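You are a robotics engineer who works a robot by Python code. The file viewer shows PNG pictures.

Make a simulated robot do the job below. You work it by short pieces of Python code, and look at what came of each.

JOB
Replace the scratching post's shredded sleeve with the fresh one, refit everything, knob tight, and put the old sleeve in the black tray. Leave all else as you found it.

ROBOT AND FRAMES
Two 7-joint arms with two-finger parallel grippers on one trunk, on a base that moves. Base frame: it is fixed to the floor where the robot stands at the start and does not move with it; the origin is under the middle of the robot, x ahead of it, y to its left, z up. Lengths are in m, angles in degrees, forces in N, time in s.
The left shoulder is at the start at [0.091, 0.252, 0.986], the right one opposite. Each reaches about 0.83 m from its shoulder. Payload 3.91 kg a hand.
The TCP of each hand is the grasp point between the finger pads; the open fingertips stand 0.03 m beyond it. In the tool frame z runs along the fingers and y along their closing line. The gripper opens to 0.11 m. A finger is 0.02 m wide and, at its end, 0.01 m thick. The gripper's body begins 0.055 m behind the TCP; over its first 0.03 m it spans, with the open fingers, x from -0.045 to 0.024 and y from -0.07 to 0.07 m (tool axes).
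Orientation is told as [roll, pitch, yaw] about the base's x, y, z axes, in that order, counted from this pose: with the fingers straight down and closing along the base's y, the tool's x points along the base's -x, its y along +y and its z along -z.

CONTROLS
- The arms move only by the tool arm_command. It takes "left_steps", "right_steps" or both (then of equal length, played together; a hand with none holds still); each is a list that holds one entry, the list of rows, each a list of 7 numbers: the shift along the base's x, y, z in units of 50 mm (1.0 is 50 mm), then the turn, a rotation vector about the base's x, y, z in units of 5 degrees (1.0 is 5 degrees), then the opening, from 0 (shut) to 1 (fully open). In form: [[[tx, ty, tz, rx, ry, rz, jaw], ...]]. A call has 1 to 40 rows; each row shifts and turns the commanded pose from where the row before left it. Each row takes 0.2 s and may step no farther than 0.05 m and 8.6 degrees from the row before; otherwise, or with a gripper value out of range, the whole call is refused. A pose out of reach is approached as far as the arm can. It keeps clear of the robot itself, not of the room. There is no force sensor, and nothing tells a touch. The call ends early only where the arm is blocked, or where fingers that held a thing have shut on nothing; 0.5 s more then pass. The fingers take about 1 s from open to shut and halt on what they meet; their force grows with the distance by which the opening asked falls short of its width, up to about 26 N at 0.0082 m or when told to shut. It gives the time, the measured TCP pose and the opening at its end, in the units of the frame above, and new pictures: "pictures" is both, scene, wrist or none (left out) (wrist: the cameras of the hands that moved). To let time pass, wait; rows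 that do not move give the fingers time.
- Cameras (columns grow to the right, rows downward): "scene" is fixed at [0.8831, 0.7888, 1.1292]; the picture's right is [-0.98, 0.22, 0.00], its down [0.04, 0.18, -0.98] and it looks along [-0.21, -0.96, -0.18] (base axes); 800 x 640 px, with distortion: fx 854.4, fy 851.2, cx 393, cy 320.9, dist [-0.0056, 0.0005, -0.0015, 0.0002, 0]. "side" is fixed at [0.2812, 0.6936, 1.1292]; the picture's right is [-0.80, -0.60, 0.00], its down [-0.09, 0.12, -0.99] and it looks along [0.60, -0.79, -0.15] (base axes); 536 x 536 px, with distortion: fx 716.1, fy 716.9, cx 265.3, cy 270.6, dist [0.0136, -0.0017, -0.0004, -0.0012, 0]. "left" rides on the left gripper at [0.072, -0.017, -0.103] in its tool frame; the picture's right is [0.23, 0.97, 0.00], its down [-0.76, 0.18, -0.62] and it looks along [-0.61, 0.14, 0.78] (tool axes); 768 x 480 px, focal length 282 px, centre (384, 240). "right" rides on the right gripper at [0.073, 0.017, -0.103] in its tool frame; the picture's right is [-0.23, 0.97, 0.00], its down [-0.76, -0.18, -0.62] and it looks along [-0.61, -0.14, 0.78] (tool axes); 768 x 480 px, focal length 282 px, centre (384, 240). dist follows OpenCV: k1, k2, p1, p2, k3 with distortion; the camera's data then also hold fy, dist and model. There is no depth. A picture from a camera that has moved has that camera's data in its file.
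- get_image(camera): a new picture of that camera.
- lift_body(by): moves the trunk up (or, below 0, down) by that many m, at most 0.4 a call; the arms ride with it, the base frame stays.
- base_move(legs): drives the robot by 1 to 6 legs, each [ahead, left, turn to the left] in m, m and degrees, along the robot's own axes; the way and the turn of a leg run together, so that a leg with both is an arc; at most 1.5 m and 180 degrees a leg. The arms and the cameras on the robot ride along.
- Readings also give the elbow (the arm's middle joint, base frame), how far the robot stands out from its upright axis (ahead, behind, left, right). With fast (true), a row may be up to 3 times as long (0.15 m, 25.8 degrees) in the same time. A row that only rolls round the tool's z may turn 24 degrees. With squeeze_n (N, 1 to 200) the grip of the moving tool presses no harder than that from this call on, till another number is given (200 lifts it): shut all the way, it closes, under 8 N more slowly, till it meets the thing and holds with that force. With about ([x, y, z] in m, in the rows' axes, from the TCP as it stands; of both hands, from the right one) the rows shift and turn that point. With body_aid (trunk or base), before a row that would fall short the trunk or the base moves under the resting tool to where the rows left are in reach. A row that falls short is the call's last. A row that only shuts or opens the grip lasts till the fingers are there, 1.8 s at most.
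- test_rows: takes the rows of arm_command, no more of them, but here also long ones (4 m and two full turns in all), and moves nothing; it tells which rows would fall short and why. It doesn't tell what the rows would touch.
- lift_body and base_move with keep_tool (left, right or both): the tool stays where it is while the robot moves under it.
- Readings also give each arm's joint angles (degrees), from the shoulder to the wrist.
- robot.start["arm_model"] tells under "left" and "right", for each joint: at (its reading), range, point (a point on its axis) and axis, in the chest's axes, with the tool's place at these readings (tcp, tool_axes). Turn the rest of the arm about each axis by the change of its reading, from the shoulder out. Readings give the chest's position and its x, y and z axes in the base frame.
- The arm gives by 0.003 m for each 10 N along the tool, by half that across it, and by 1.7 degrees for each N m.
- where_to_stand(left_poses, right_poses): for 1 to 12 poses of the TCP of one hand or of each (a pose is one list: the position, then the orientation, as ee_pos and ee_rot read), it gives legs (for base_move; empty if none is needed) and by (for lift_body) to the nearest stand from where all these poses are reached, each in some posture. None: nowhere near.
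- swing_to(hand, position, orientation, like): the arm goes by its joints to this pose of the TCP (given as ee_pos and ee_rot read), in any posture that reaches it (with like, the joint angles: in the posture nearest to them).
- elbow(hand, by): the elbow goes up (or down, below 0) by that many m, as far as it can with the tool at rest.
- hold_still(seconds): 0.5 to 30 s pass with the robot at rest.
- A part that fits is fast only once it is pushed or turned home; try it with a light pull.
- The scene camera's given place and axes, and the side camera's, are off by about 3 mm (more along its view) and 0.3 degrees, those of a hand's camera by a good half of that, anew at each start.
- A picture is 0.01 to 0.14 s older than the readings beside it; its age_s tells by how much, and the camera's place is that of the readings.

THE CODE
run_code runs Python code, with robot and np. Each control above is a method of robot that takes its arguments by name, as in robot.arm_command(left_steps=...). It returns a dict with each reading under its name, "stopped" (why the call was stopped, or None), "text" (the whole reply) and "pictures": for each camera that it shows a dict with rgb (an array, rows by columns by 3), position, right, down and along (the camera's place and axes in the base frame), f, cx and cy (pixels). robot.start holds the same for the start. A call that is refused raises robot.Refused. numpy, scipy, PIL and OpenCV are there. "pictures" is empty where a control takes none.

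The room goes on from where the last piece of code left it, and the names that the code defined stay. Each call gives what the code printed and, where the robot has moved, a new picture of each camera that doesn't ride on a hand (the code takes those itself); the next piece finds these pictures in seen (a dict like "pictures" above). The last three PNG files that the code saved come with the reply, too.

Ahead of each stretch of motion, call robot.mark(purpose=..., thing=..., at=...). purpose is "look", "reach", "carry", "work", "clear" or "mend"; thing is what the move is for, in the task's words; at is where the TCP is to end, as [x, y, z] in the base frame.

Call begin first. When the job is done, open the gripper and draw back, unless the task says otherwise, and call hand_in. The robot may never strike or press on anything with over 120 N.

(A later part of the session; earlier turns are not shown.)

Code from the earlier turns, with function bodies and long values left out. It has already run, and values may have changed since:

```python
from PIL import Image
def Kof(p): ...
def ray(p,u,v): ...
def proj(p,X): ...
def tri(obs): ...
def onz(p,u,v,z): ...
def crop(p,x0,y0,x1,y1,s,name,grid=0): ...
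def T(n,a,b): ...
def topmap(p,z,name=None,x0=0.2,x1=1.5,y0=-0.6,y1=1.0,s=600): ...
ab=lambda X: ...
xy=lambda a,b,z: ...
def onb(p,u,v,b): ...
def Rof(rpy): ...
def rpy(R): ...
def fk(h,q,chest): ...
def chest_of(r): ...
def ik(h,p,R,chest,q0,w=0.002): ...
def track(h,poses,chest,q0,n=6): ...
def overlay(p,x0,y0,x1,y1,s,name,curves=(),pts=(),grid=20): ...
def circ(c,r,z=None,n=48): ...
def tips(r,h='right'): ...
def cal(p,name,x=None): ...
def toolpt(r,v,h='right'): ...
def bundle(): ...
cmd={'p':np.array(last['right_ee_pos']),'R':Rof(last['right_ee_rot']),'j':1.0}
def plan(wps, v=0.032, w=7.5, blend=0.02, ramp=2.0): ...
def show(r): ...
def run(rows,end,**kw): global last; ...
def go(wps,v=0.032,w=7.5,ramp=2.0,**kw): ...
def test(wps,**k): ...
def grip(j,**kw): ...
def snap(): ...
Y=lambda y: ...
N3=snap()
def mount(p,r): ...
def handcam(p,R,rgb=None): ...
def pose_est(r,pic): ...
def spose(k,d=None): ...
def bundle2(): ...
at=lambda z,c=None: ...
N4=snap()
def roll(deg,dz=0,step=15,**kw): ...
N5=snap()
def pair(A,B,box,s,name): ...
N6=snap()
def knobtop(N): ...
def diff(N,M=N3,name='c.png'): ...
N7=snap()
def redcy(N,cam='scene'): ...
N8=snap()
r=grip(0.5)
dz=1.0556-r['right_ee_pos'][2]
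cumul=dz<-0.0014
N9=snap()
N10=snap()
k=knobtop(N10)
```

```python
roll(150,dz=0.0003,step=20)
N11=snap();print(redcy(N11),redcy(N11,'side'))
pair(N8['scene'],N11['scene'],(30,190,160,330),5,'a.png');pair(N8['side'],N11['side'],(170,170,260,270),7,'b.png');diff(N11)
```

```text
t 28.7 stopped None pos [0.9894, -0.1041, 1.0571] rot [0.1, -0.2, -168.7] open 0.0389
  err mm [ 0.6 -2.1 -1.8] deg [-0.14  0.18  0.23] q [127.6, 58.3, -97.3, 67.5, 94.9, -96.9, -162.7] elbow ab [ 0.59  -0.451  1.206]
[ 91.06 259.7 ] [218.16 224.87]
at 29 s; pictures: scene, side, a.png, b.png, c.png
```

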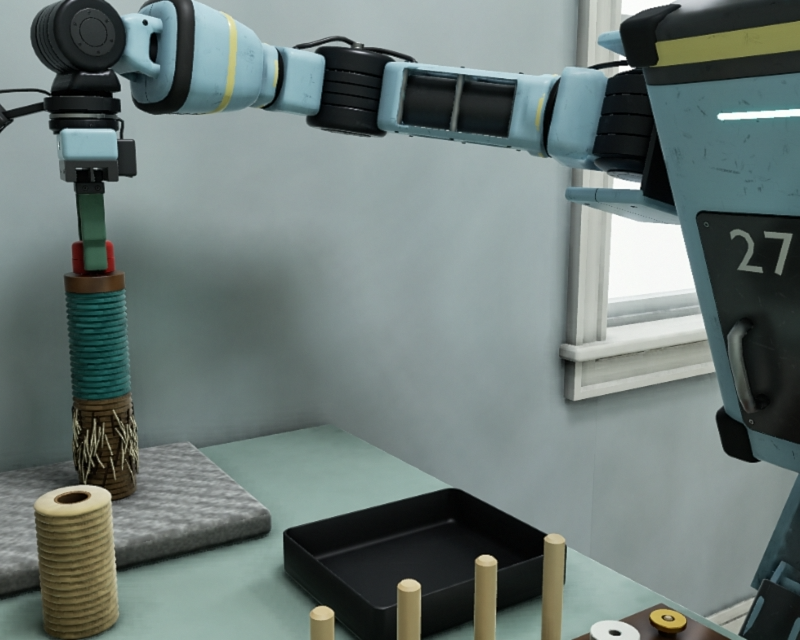

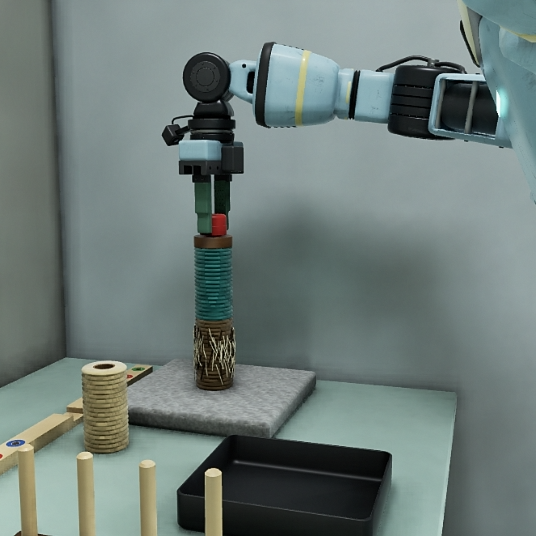

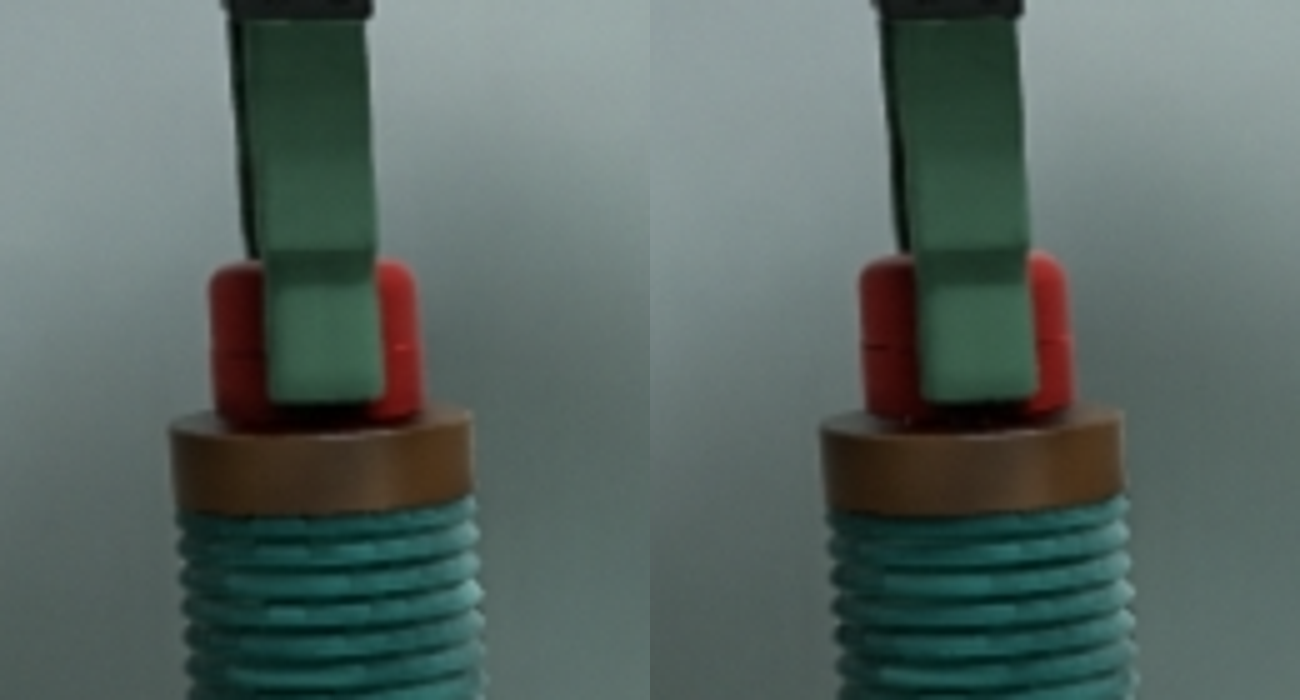

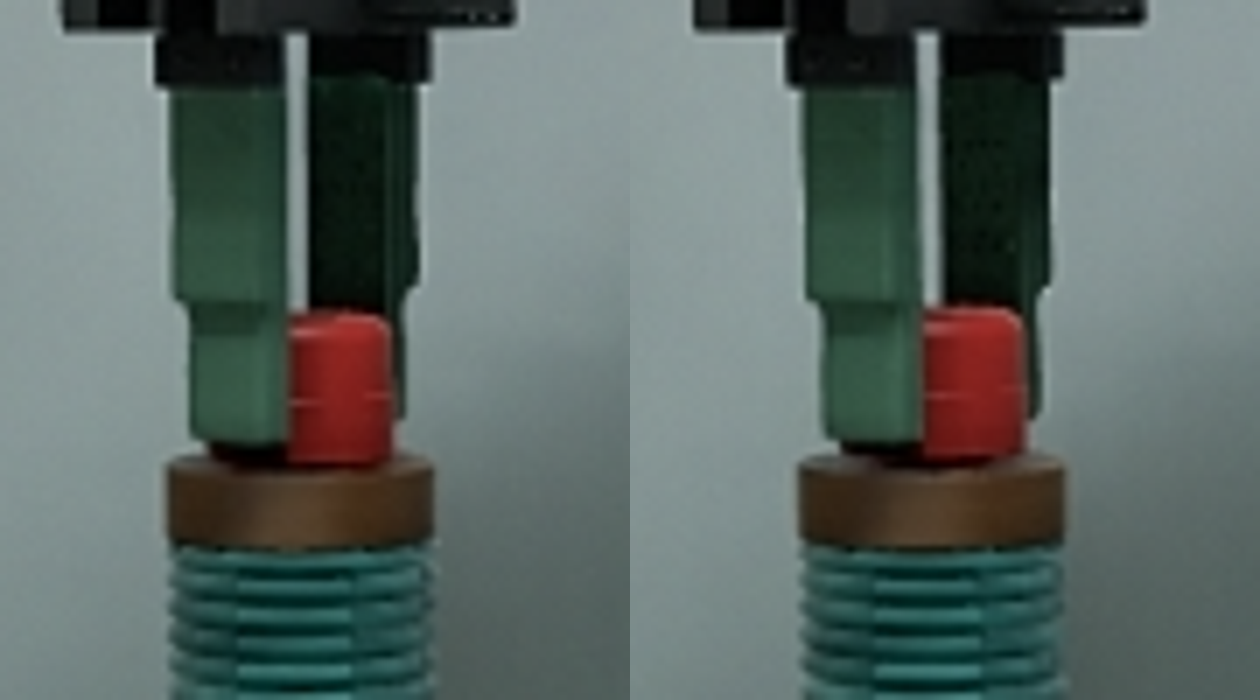

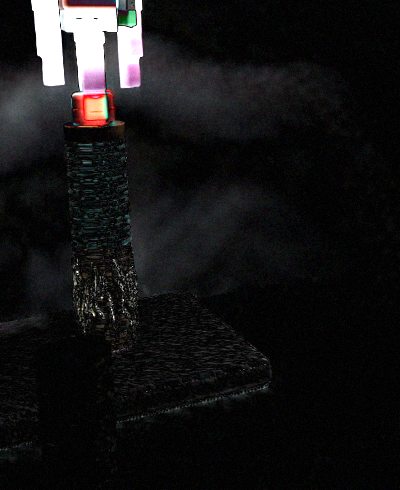

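```python
grip(0.5)
roll(-300,dz=(1.0570-cmd['p'][2]),step=22)
N12=snap();print(knobtop(N12),redcy(N12),redcy(N12,'side'))
grip(0.0)
roll(180,dz=0.0024,step=20)
N13=snap();print(knobtop(N13),redcy(N13),redcy(N13,'side'))
pair(N12['scene'],N13['scene'],(30,190,160,330),5,'a.png');diff(N13)
```

```text
t 29.4 stopped None pos [0.9898, -0.1029, 1.0581] rot [0.2, -0.2, -169.2] open 0.0549
  err mm [ 1.  -0.9 -0.8] deg [-0.23  0.16 -0.27] q [127.7, 58.1, -97.2, 67.3, 94.9, -97.1, -162.3] elbow ab [ 0.589 -0.453  1.208]
t 32.8 stopped None pos [0.9894, -0.1053, 1.0562] rot [-0.1, -0.1, -109.2] open 0.0549
  err mm [ 0.6 -3.3 -0.8] deg [-0.06  0.13 -0.27] q [131.2, 58.2, -102.4, 67.5, 97.4, -95.4, 137.6] elbow ab [ 0.589 -0.451  1.216]
240.06 [ 92.13 258.13] [208.45 225.29]
t 33.6 stopped None pos [0.9893, -0.1051, 1.056] rot [-0.1, -0.1, -109.2] open 0.0383
  err mm [ 0.5 -3.1 -1. ] deg [-0.06  0.13 -0.27] q [131.2, 58.2, -102.4, 67.6, 97.4, -95.4, 137.7] elbow ab [ 0.589 -0.451  1.216]
t 36.1 stopped None pos [0.9893, -0.1042, 1.0571] rot [-0.2, -0.1, 71.2] open 0.0383
  err mm [ 0.5 -2.2 -2.3] deg [ 0.03 -0.22  0.13] q [128.9, 58.5, -99.0, 68.1, 95.7, -96.1, -42.3] elbow ab [ 0.587 -0.448  1.21 ]
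239.66 [ 89.57 257.61] [206.68 224.65]
at 36 s; pictures: scene, side, a.png, c.png
```

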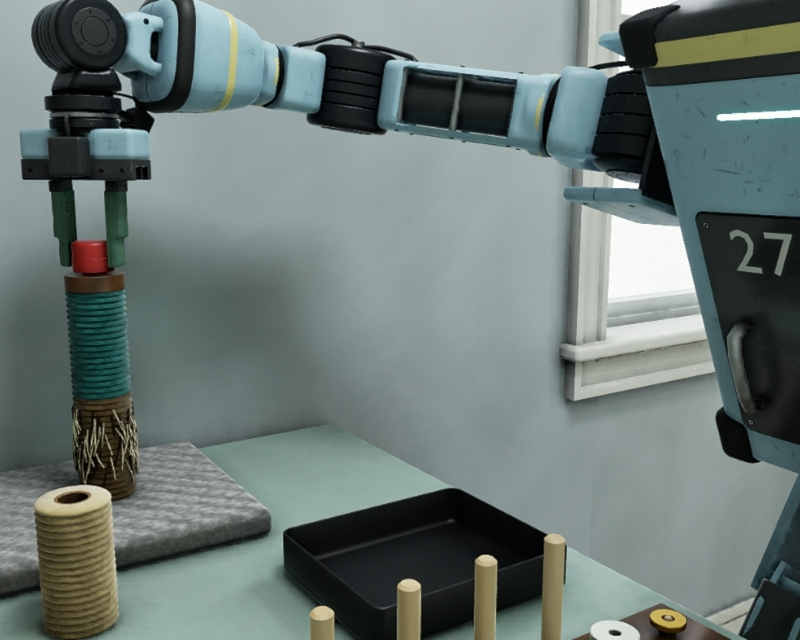

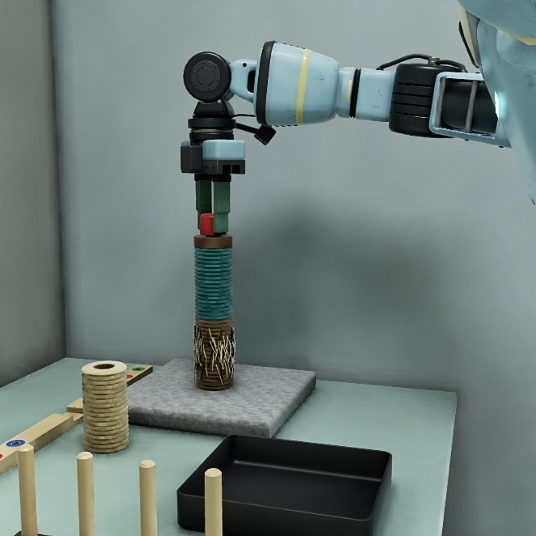

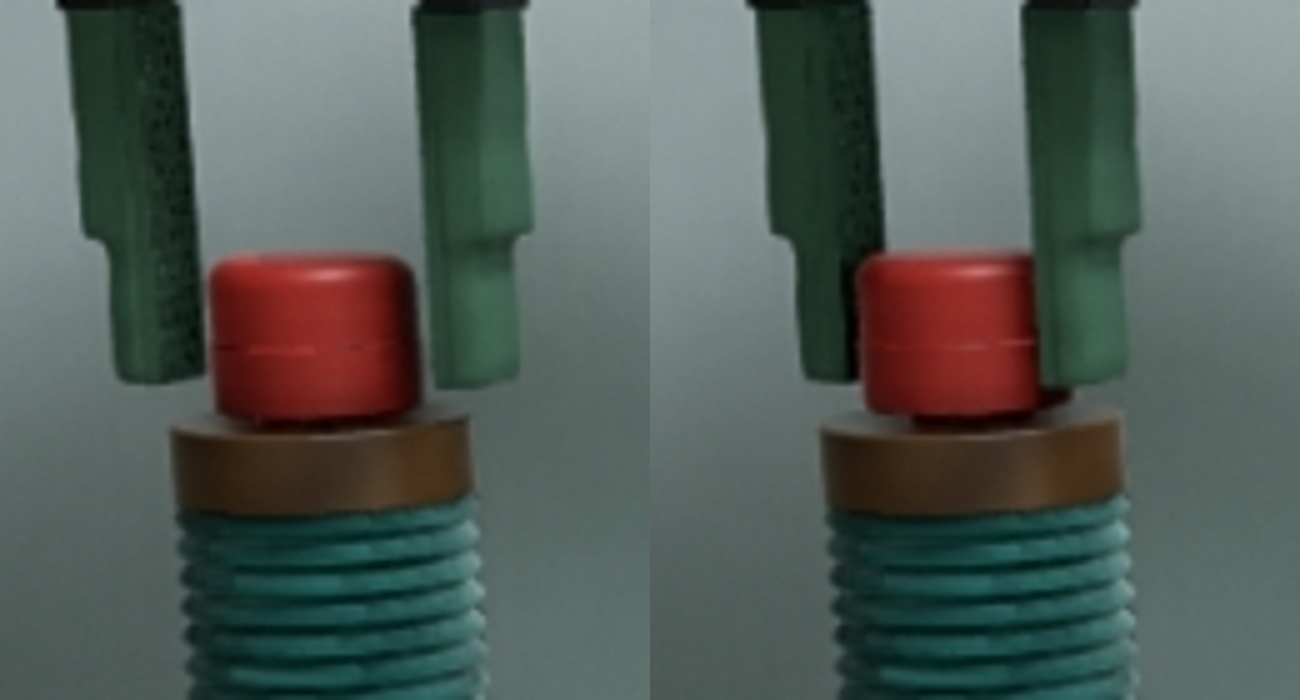

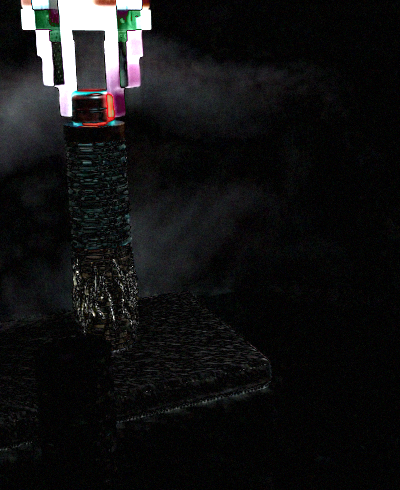

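```python
roll(120,dz=0.0004,step=20)
N14=snap();print(redcy(N14),redcy(N14,'side'))
pair(N11['scene'],N14['scene'],(50,220,140,300),8,'a.png');pair(N11['side'],N14['side'],(180,200,245,260),10,'b.png');diff(N14,N12)
```

```text
t 37.8 stopped None pos [0.9882, -0.1041, 1.0576] rot [0.0, -0.2, -168.9] open 0.0383
  err mm [-0.6 -2.1 -2.2] deg [-0.04  0.2   0.03] q [127.3, 58.5, -96.0, 67.8, 94.3, -97.6, -162.3] elbow ab [ 0.59  -0.451  1.204]
[ 90.63 257.94] [218.16 224.2 ]
at 38 s; pictures: scene, side, a.png, b.png, c.png
```

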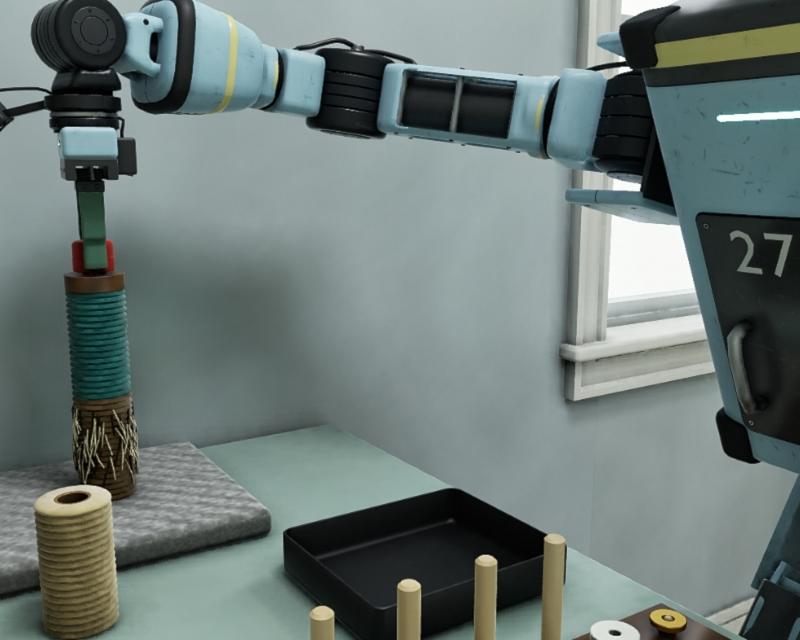

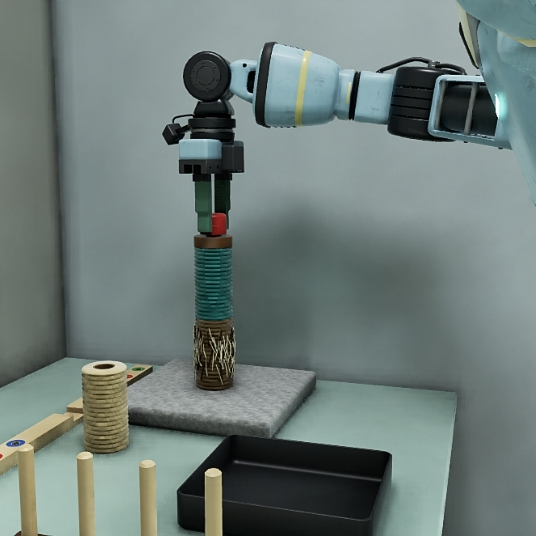

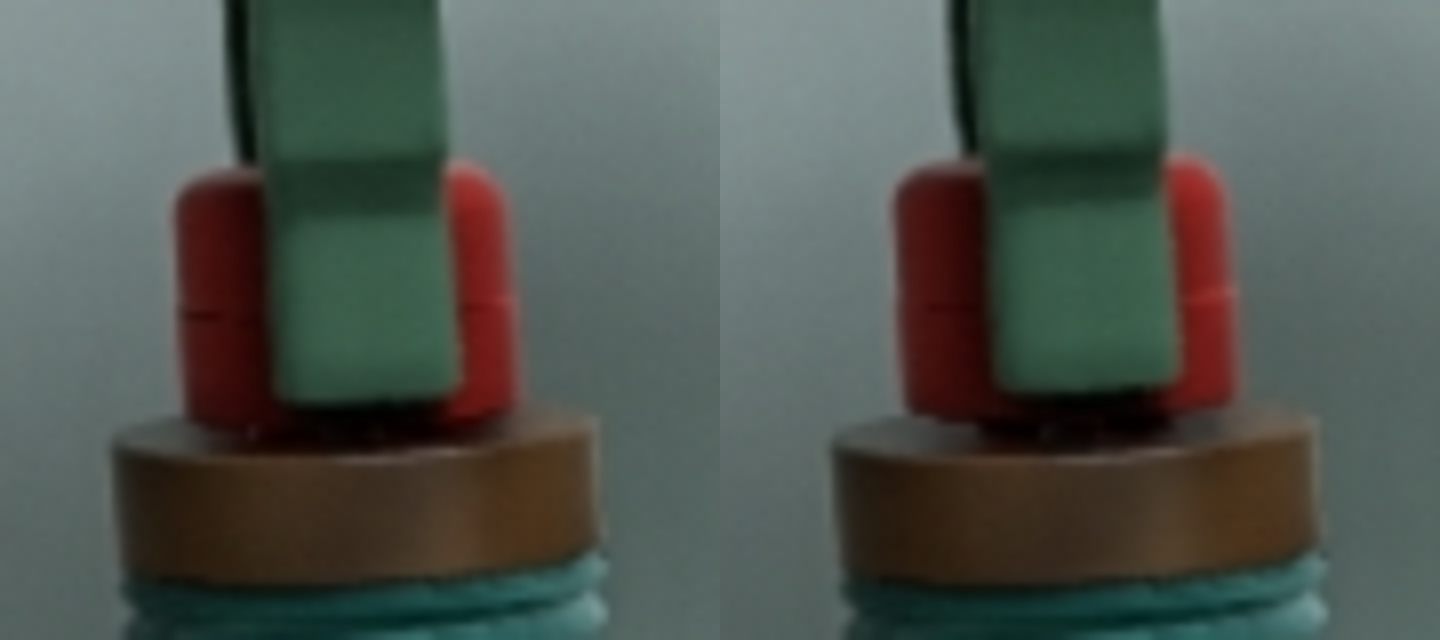

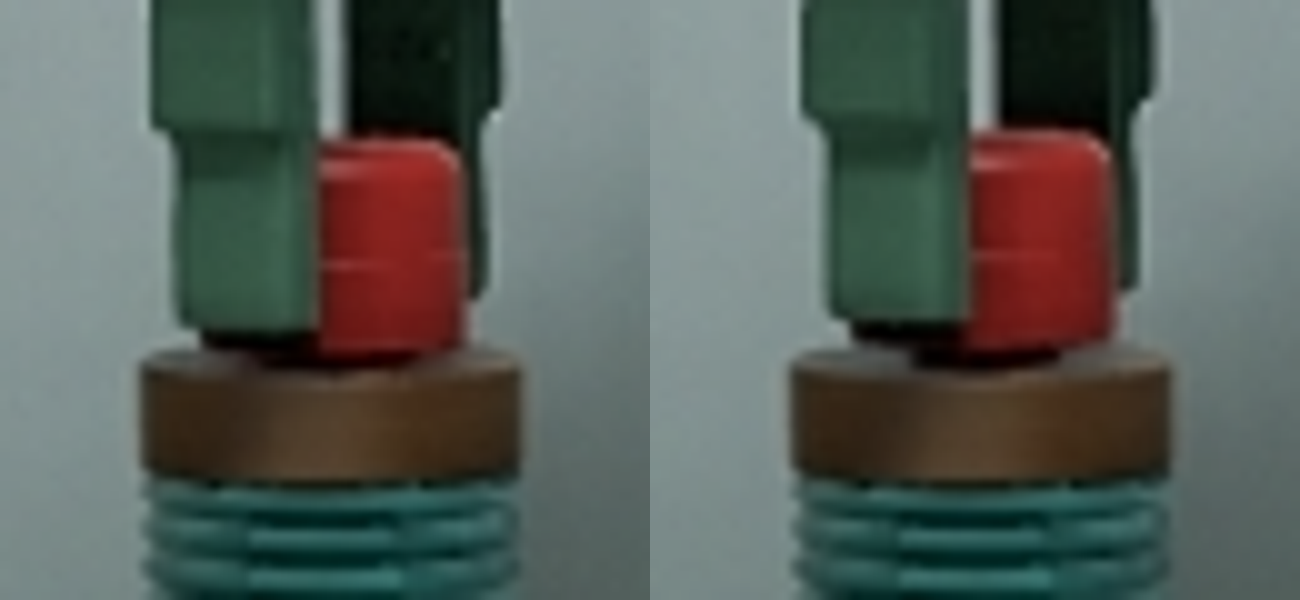

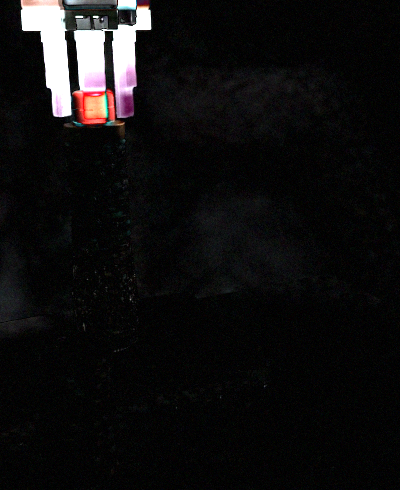

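```python
grip(0.5)
roll(-300,dz=(1.0580-cmd['p'][2]),step=22)
N15=snap();k0=knobtop(N15);print(k0,redcy(N15),redcy(N15,'side'))
grip(0.0)
roll(180,dz=0.0026,step=20)
N16=snap();k1=knobtop(N16);print(k1,redcy(N16),redcy(N16,'side'))
pair(N15['scene'],N16['scene'],(50,220,140,300),8,'a.png')
if k0-k1<1.3:
    roll(120,dz=0.0004,step=20)
    N17=snap();print(redcy(N17),redcy(N17,'side'))
    pair(N14['scene'],N17['scene'],(50,220,140,300),8,'b.png');diff(N17,N12)
```

```text
t 38.3 stopped None pos [0.9896, -0.1053, 1.0599] rot [0.0, -0.2, -168.8] open 0.0551
  err mm [ 0.8 -3.3  0.1] deg [-0.04  0.2   0.13] q [127.5, 58.3, -95.9, 67.4, 94.3, -97.8, -162.6] elbow ab [ 0.588 -0.452  1.208]
t 41.7 stopped None pos [0.9887, -0.1036, 1.0588] rot [-0.1, -0.3, -109.2] open 0.0551
  err mm [-0.1 -1.6  0.8] deg [-0.25  0.19 -0.27] q [131.0, 58.0, -102.2, 67.5, 97.1, -95.7, 137.6] elbow ab [ 0.591 -0.449  1.215]
238.95 [ 92.13 256.84] [208.8  224.78]
t 42.8 stopped None pos [0.9885, -0.1037, 1.059] rot [-0.1, -0.3, -109.3] open 0.0385
  err mm [-0.3 -1.7  1. ] deg [-0.25  0.19 -0.37] q [131.0, 58.0, -102.1, 67.5, 97.1, -95.7, 137.7] elbow ab [ 0.588 -0.453  1.212]
t 45.3 stopped None pos [0.9894, -0.1036, 1.0594] rot [0.1, -0.2, 71.2] open 0.0385
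  err mm [ 0.6 -1.6 -1.2] deg [0.22 0.03 0.13] q [128.6, 58.2, -98.8, 67.3, 95.9, -96.3, -42.7] elbow ab [ 0.587 -0.45   1.212]
238.43 [ 89.69 256.1 ] [207.57 224.22]
t 47.0 stopped None pos [0.9894, -0.1049, 1.0605] rot [0.1, -0.1, -168.8] open 0.0385
  err mm [ 0.6 -2.9 -0.5] deg [-0.12  0.08  0.13] q [126.7, 58.4, -95.1, 67.5, 94.0, -98.0, -162.5] elbow ab [ 0.587 -0.452  1.204]
[ 91.17 257.43] [217.72 223.65]
at 47 s; pictures: scene, side, a.png, b.png, c.png
```

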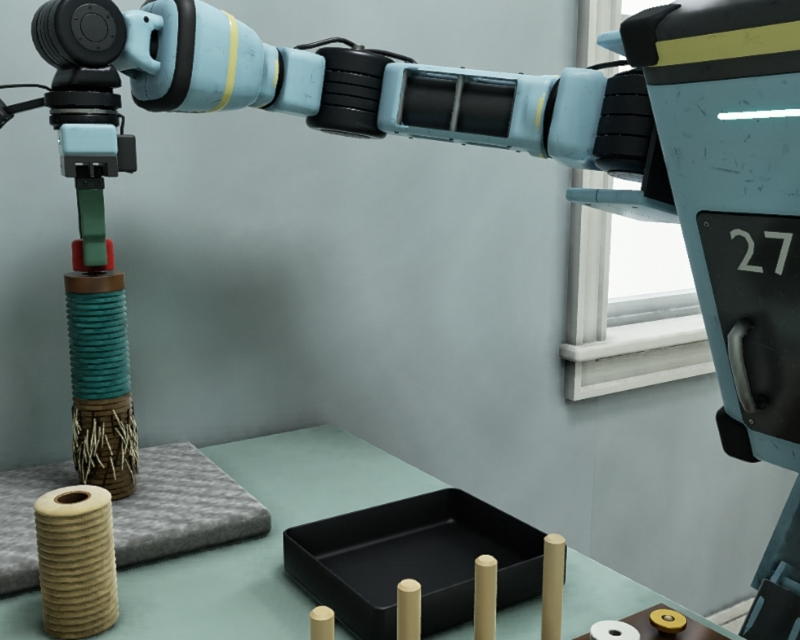

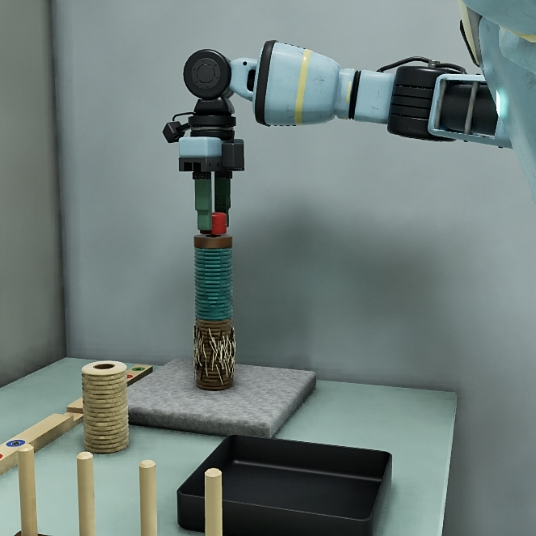

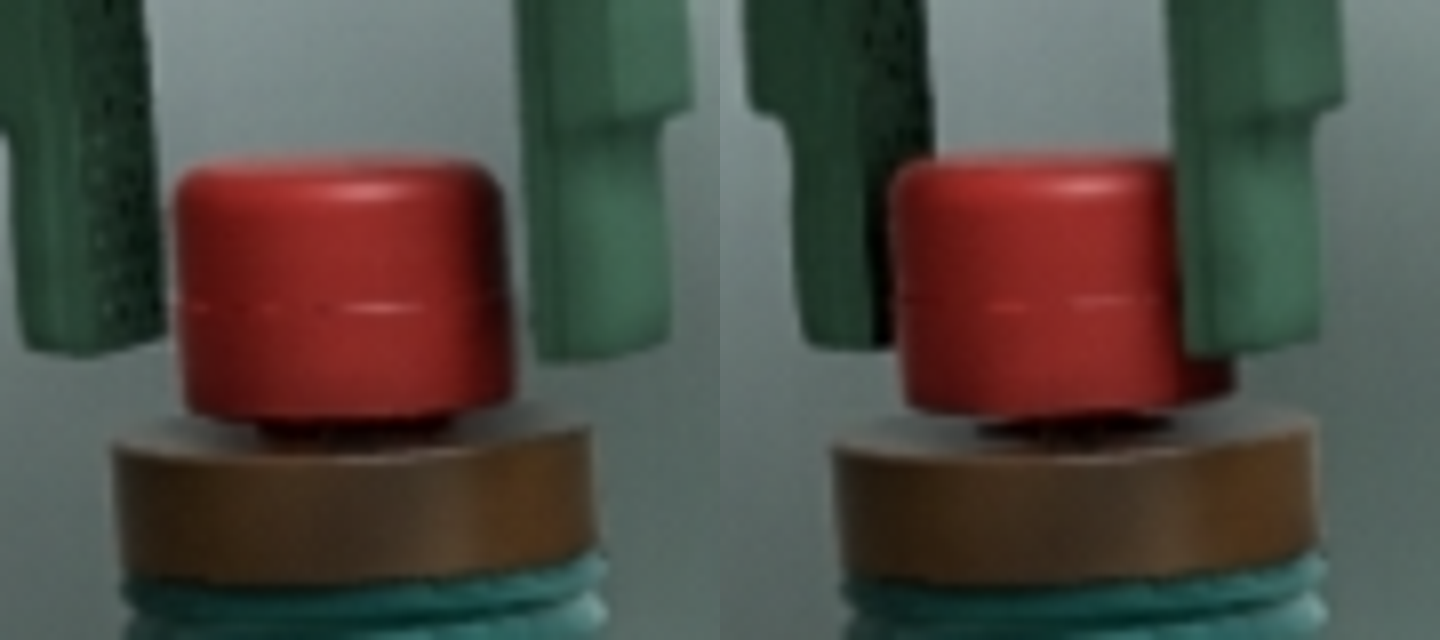

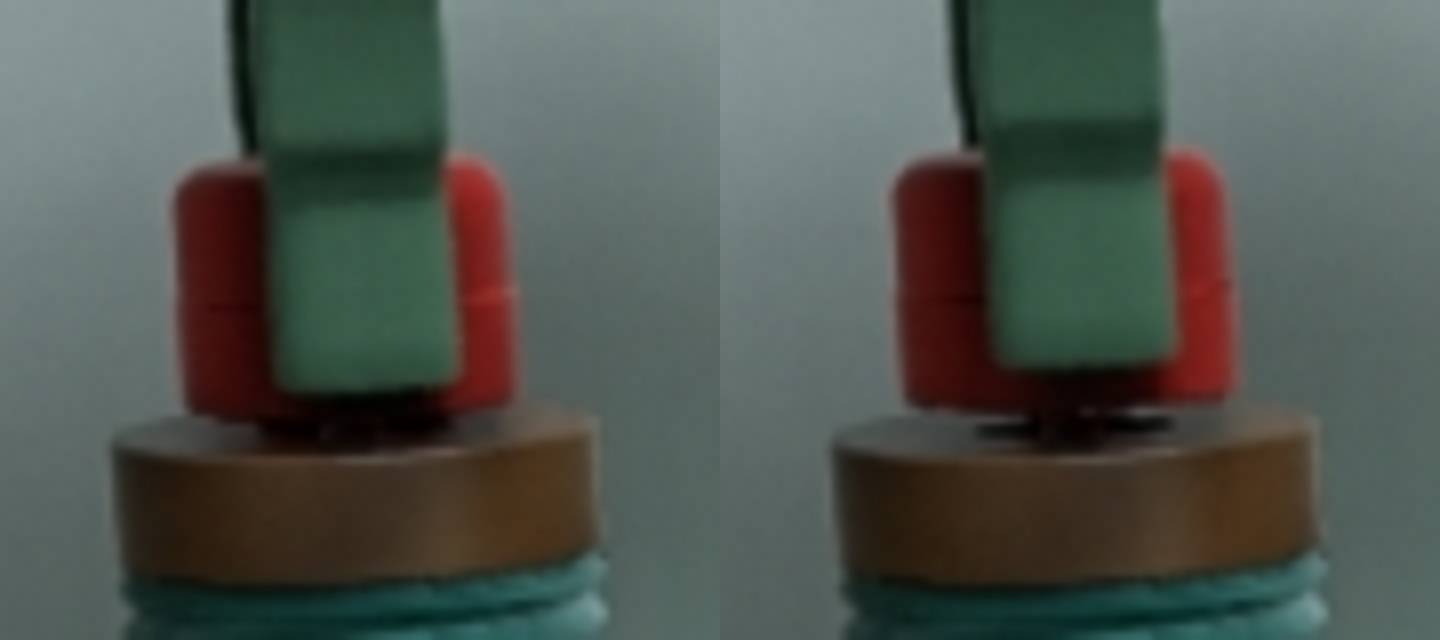

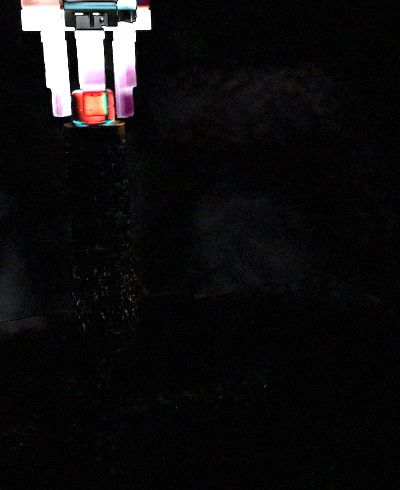

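```python
run([[0,0,0.04,0,0,0,0]],(cmd['p']+[0,0,.002],cmd['R'],0))
N18=snap();print(redcy(N18),redcy(N18,'side'))
pair(N17['scene'],N18['scene'],(50,220,140,300),8,'b.png');diff(N18,N12)
```

```text
t 47.4 stopped None pos [0.9896, -0.1049, 1.0605] rot [0.0, -0.4, -168.9] open 0.0388
  err mm [ 0.8 -2.9 -2.5] deg [-0.08  0.39  0.03] q [126.7, 58.2, -95.1, 67.1, 94.0, -98.2, -162.6] elbow ab [ 0.59  -0.45   1.205]
[ 90.63 257.29] [217.7  223.71]
at 47 s; pictures: scene, side, b.png, c.png
```

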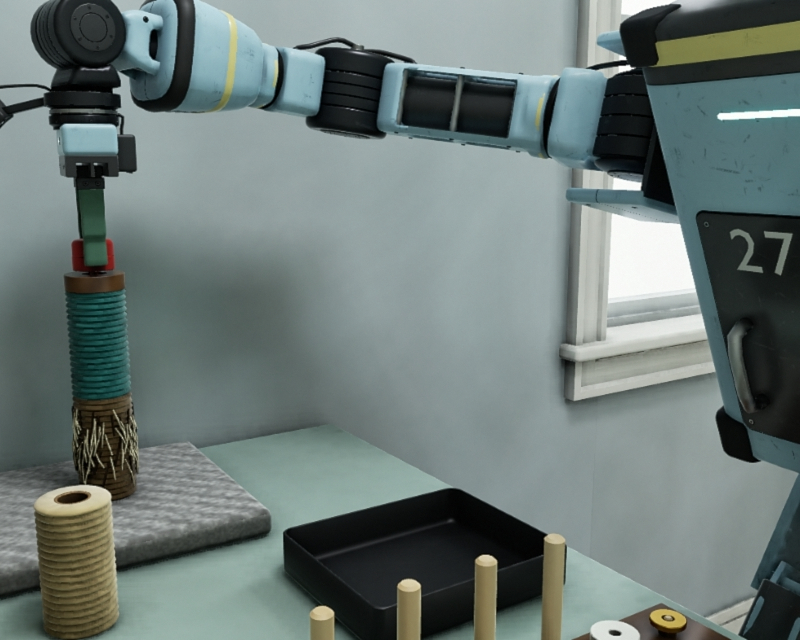

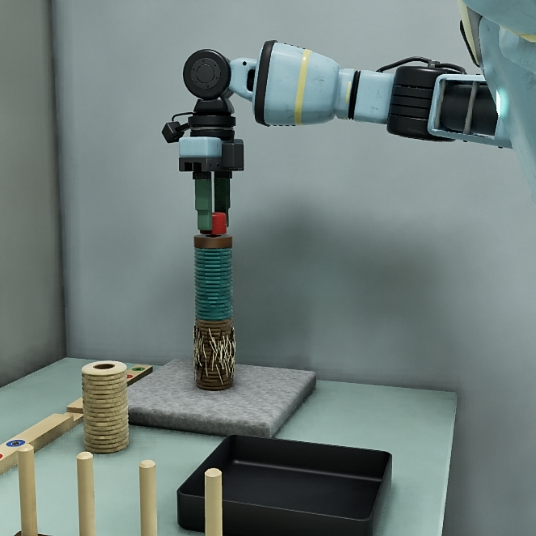

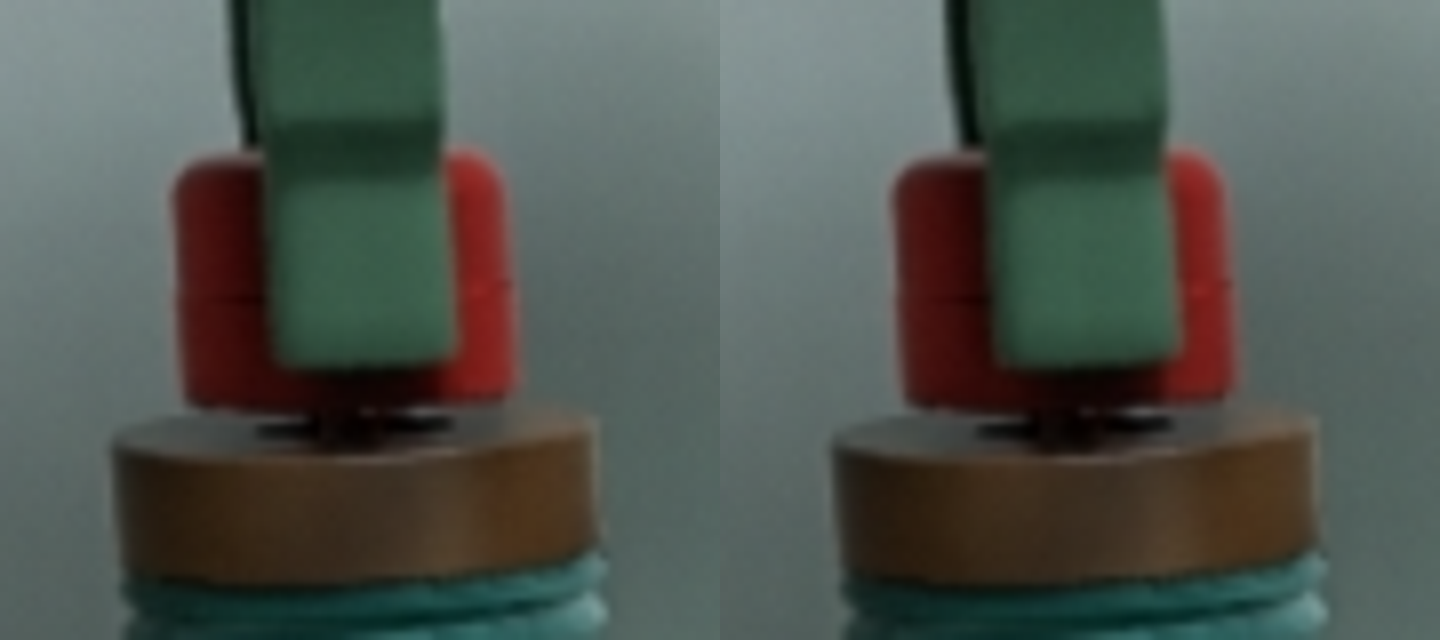

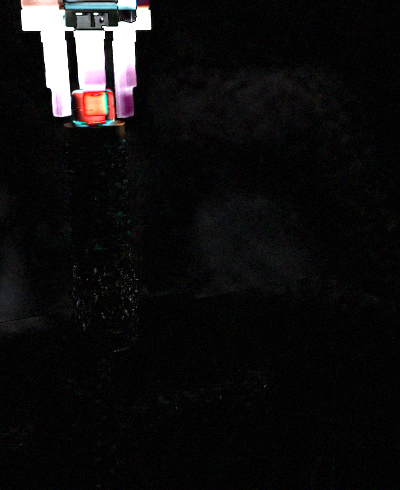

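```python
def ktop_side(N,c0=215,c1=221):
    a=N['side']['rgb'].astype(float);red=(a[...,0]-a[...,1])[:,c0:c1].mean(1);thr=red[170:240].max()*0.4
    i=np.where(red[170:240]>thr)[0][0]+170
    return round(i-1+(thr-red[i-1])/(red[i]-red[i-1]),2)
print([ktop_side(n) for n in (N3,N8,N11,N14,N17,N18)])
total=1208;NS=[N18]
def unstroke():
    global total
    grip(0.5)
    roll(-300,dz=(1.0542+total/360*.00125-cmd['p'][2]),step=23)
    grip(0.0)
    roll(300,dz=0.0034,step=21);total+=300
    NS.append(snap());d=ktop_side(NS[-2])-ktop_side(NS[-1]);print('total',total,'rise px',d,redcy(NS[-1]),redcy(NS[-1],'side'));return d
for i in range(2):
    d=unstroke()
    if d>1.15 or d<0.35: break
pair(NS[-2]['scene'],NS[-1]['scene'],(50,215,140,295),8,'b.png');diff(NS[-1],N12)
```

```text
[np.float64(215.35), np.float64(214.1), np.float64(213.31), np.float64(212.6), np.float64(212.04), np.float64(212.04)]
t 47.9 stopped None pos [0.9908, -0.1055, 1.0625] rot [0.2, 0.1, -168.8] open 0.0545
  err mm [ 2.  -3.5 -0.5] deg [-0.18 -0.14  0.13] q [127.0, 58.2, -95.0, 67.2, 93.7, -98.2, -162.7] elbow ab [ 0.59  -0.45   1.211]
t 51.4 stopped None pos [0.9892, -0.1039, 1.0609] rot [0.1, -0.1, -109.4] open 0.0545
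  err mm [ 0.4 -1.9  2.5] deg [-0.13 -0.06 -0.47] q [131.9, 57.9, -103.5, 67.5, 97.9, -95.2, 137.7] elbow ab [ 0.588 -0.448  1.219]
t 52.1 stopped None pos [0.9893, -0.1031, 1.06] rot [0.1, -0.1, -109.0] open 0.0389
  err mm [ 0.5 -1.1  1.6] deg [-0.13 -0.06 -0.07] q [131.8, 57.9, -103.5, 67.5, 97.9, -95.1, 137.4] elbow ab [ 0.588 -0.448  1.219]
t 55.9 stopped None pos [0.9887, -0.1031, 1.0619] rot [0.2, 0.1, -168.7] open 0.0389
  err mm [-0.1 -1.1  0.1] deg [-0.18 -0.14  0.23] q [128.4, 58.3, -96.4, 67.5, 94.6, -98.0, -162.6] elbow ab [ 0.589 -0.451  1.205]
total 1508 rise px 2.069999999999993 [ 91.88 253.94] [217.64 221.44]
at 56 s; pictures: scene, side, b.png, c.png
```

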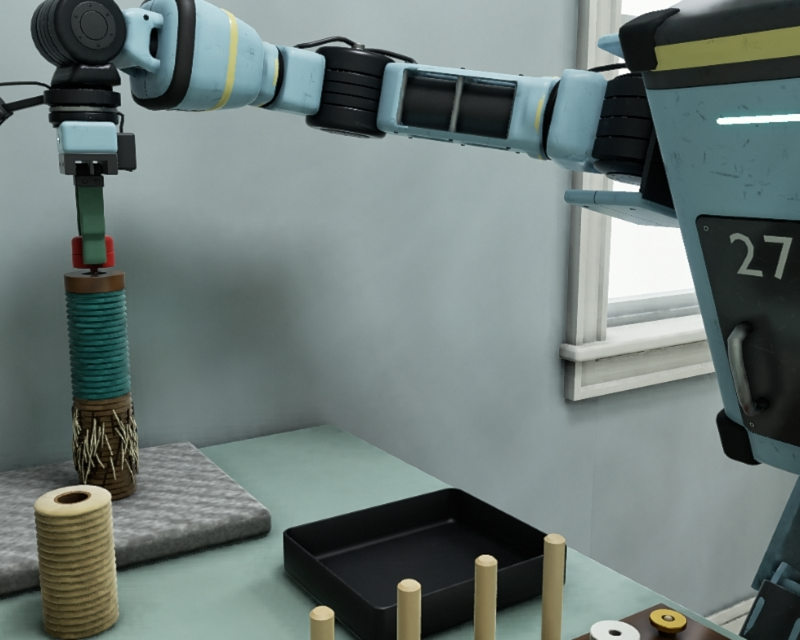

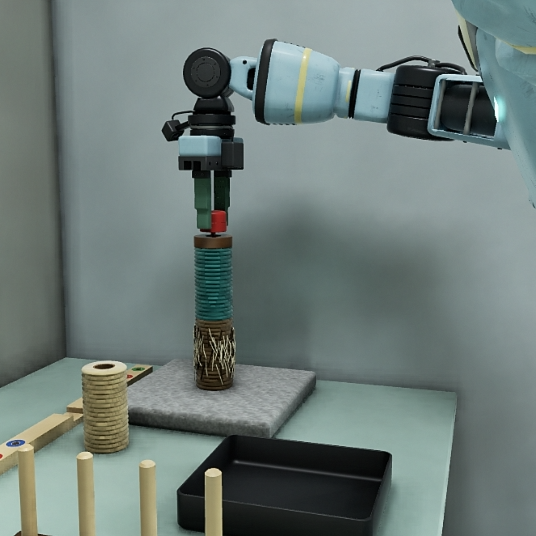

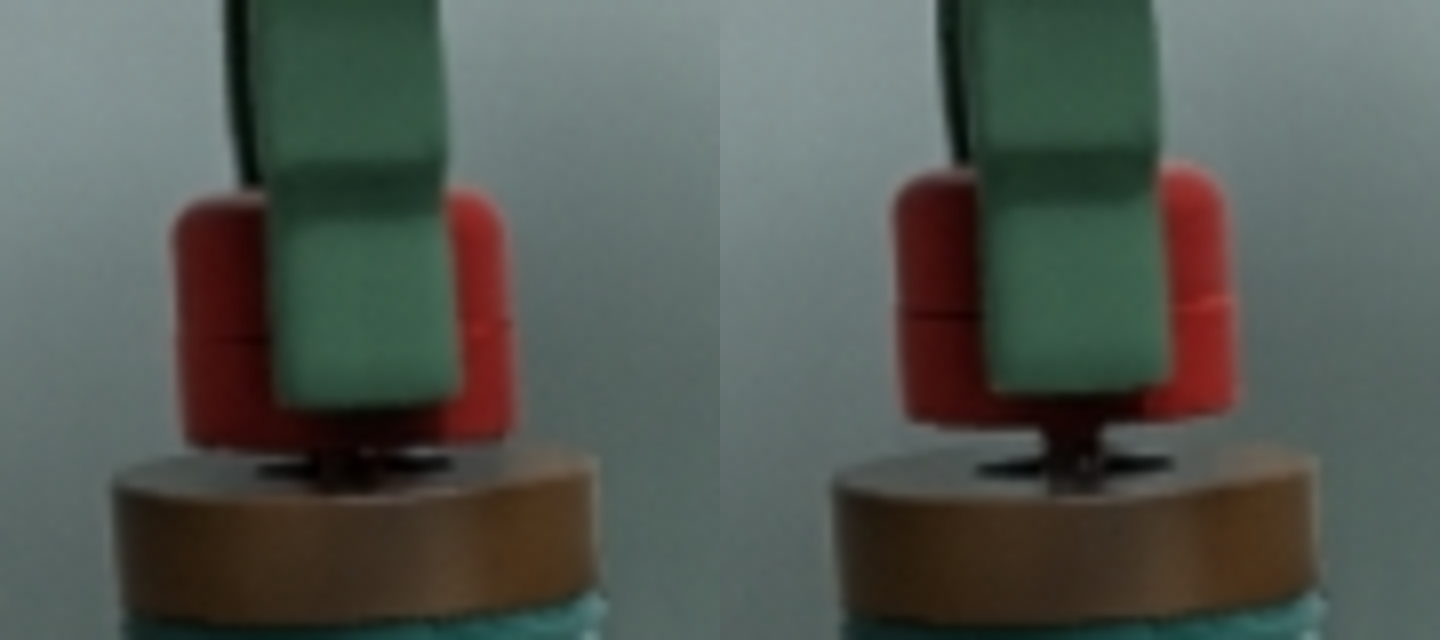

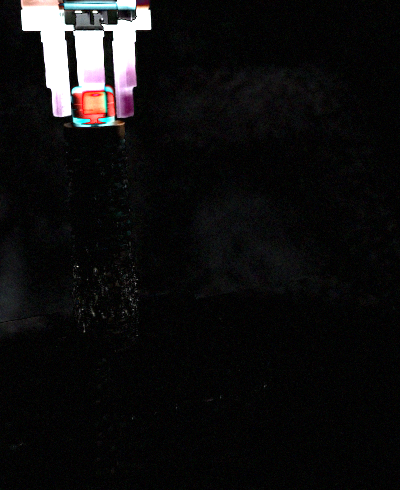

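```python
KN_FREE=dict(cmd);print(KN_FREE)
KSPOT=xy(0.87,-0.13,0.795)
robot.mark(purpose='carry',thing='knob',at=KSPOT.tolist())
go([(at(1.087),None,None)],v=0.008)
N19=snap()
overlay(cal(N19['scene'],'scene'),40,190,150,300,9,'a.png',grid=10);overlay(cal(N19['side'],'side'),175,185,250,255,12,'b.png',grid=10);Image.fromarray(N19['right']['rgb']).save('c.png')
```

```text
{'p': array([ 0.9888, -0.102 ,  1.0618]), 'R': array([[ 0.9814,  0.192 ,  0.    ],
       [ 0.192 , -0.9814,  0.    ],
       [ 0.    ,  0.    , -1.    ]]), 'j': 0.0}
t 57.3 stopped None pos [0.9889, -0.1026, 1.0881] rot [0.2, 0.0, -168.8] open 0.0389
  err mm [ 0.1 -0.6  1.1] deg [-0.2  -0.04  0.13] q [130.3, 57.3, -95.1, 65.9, 94.3, -101.2, -163.0] elbow ab [ 0.593 -0.448  1.218]
at 57 s; pictures: scene, side, a.png, b.png, c.png
```

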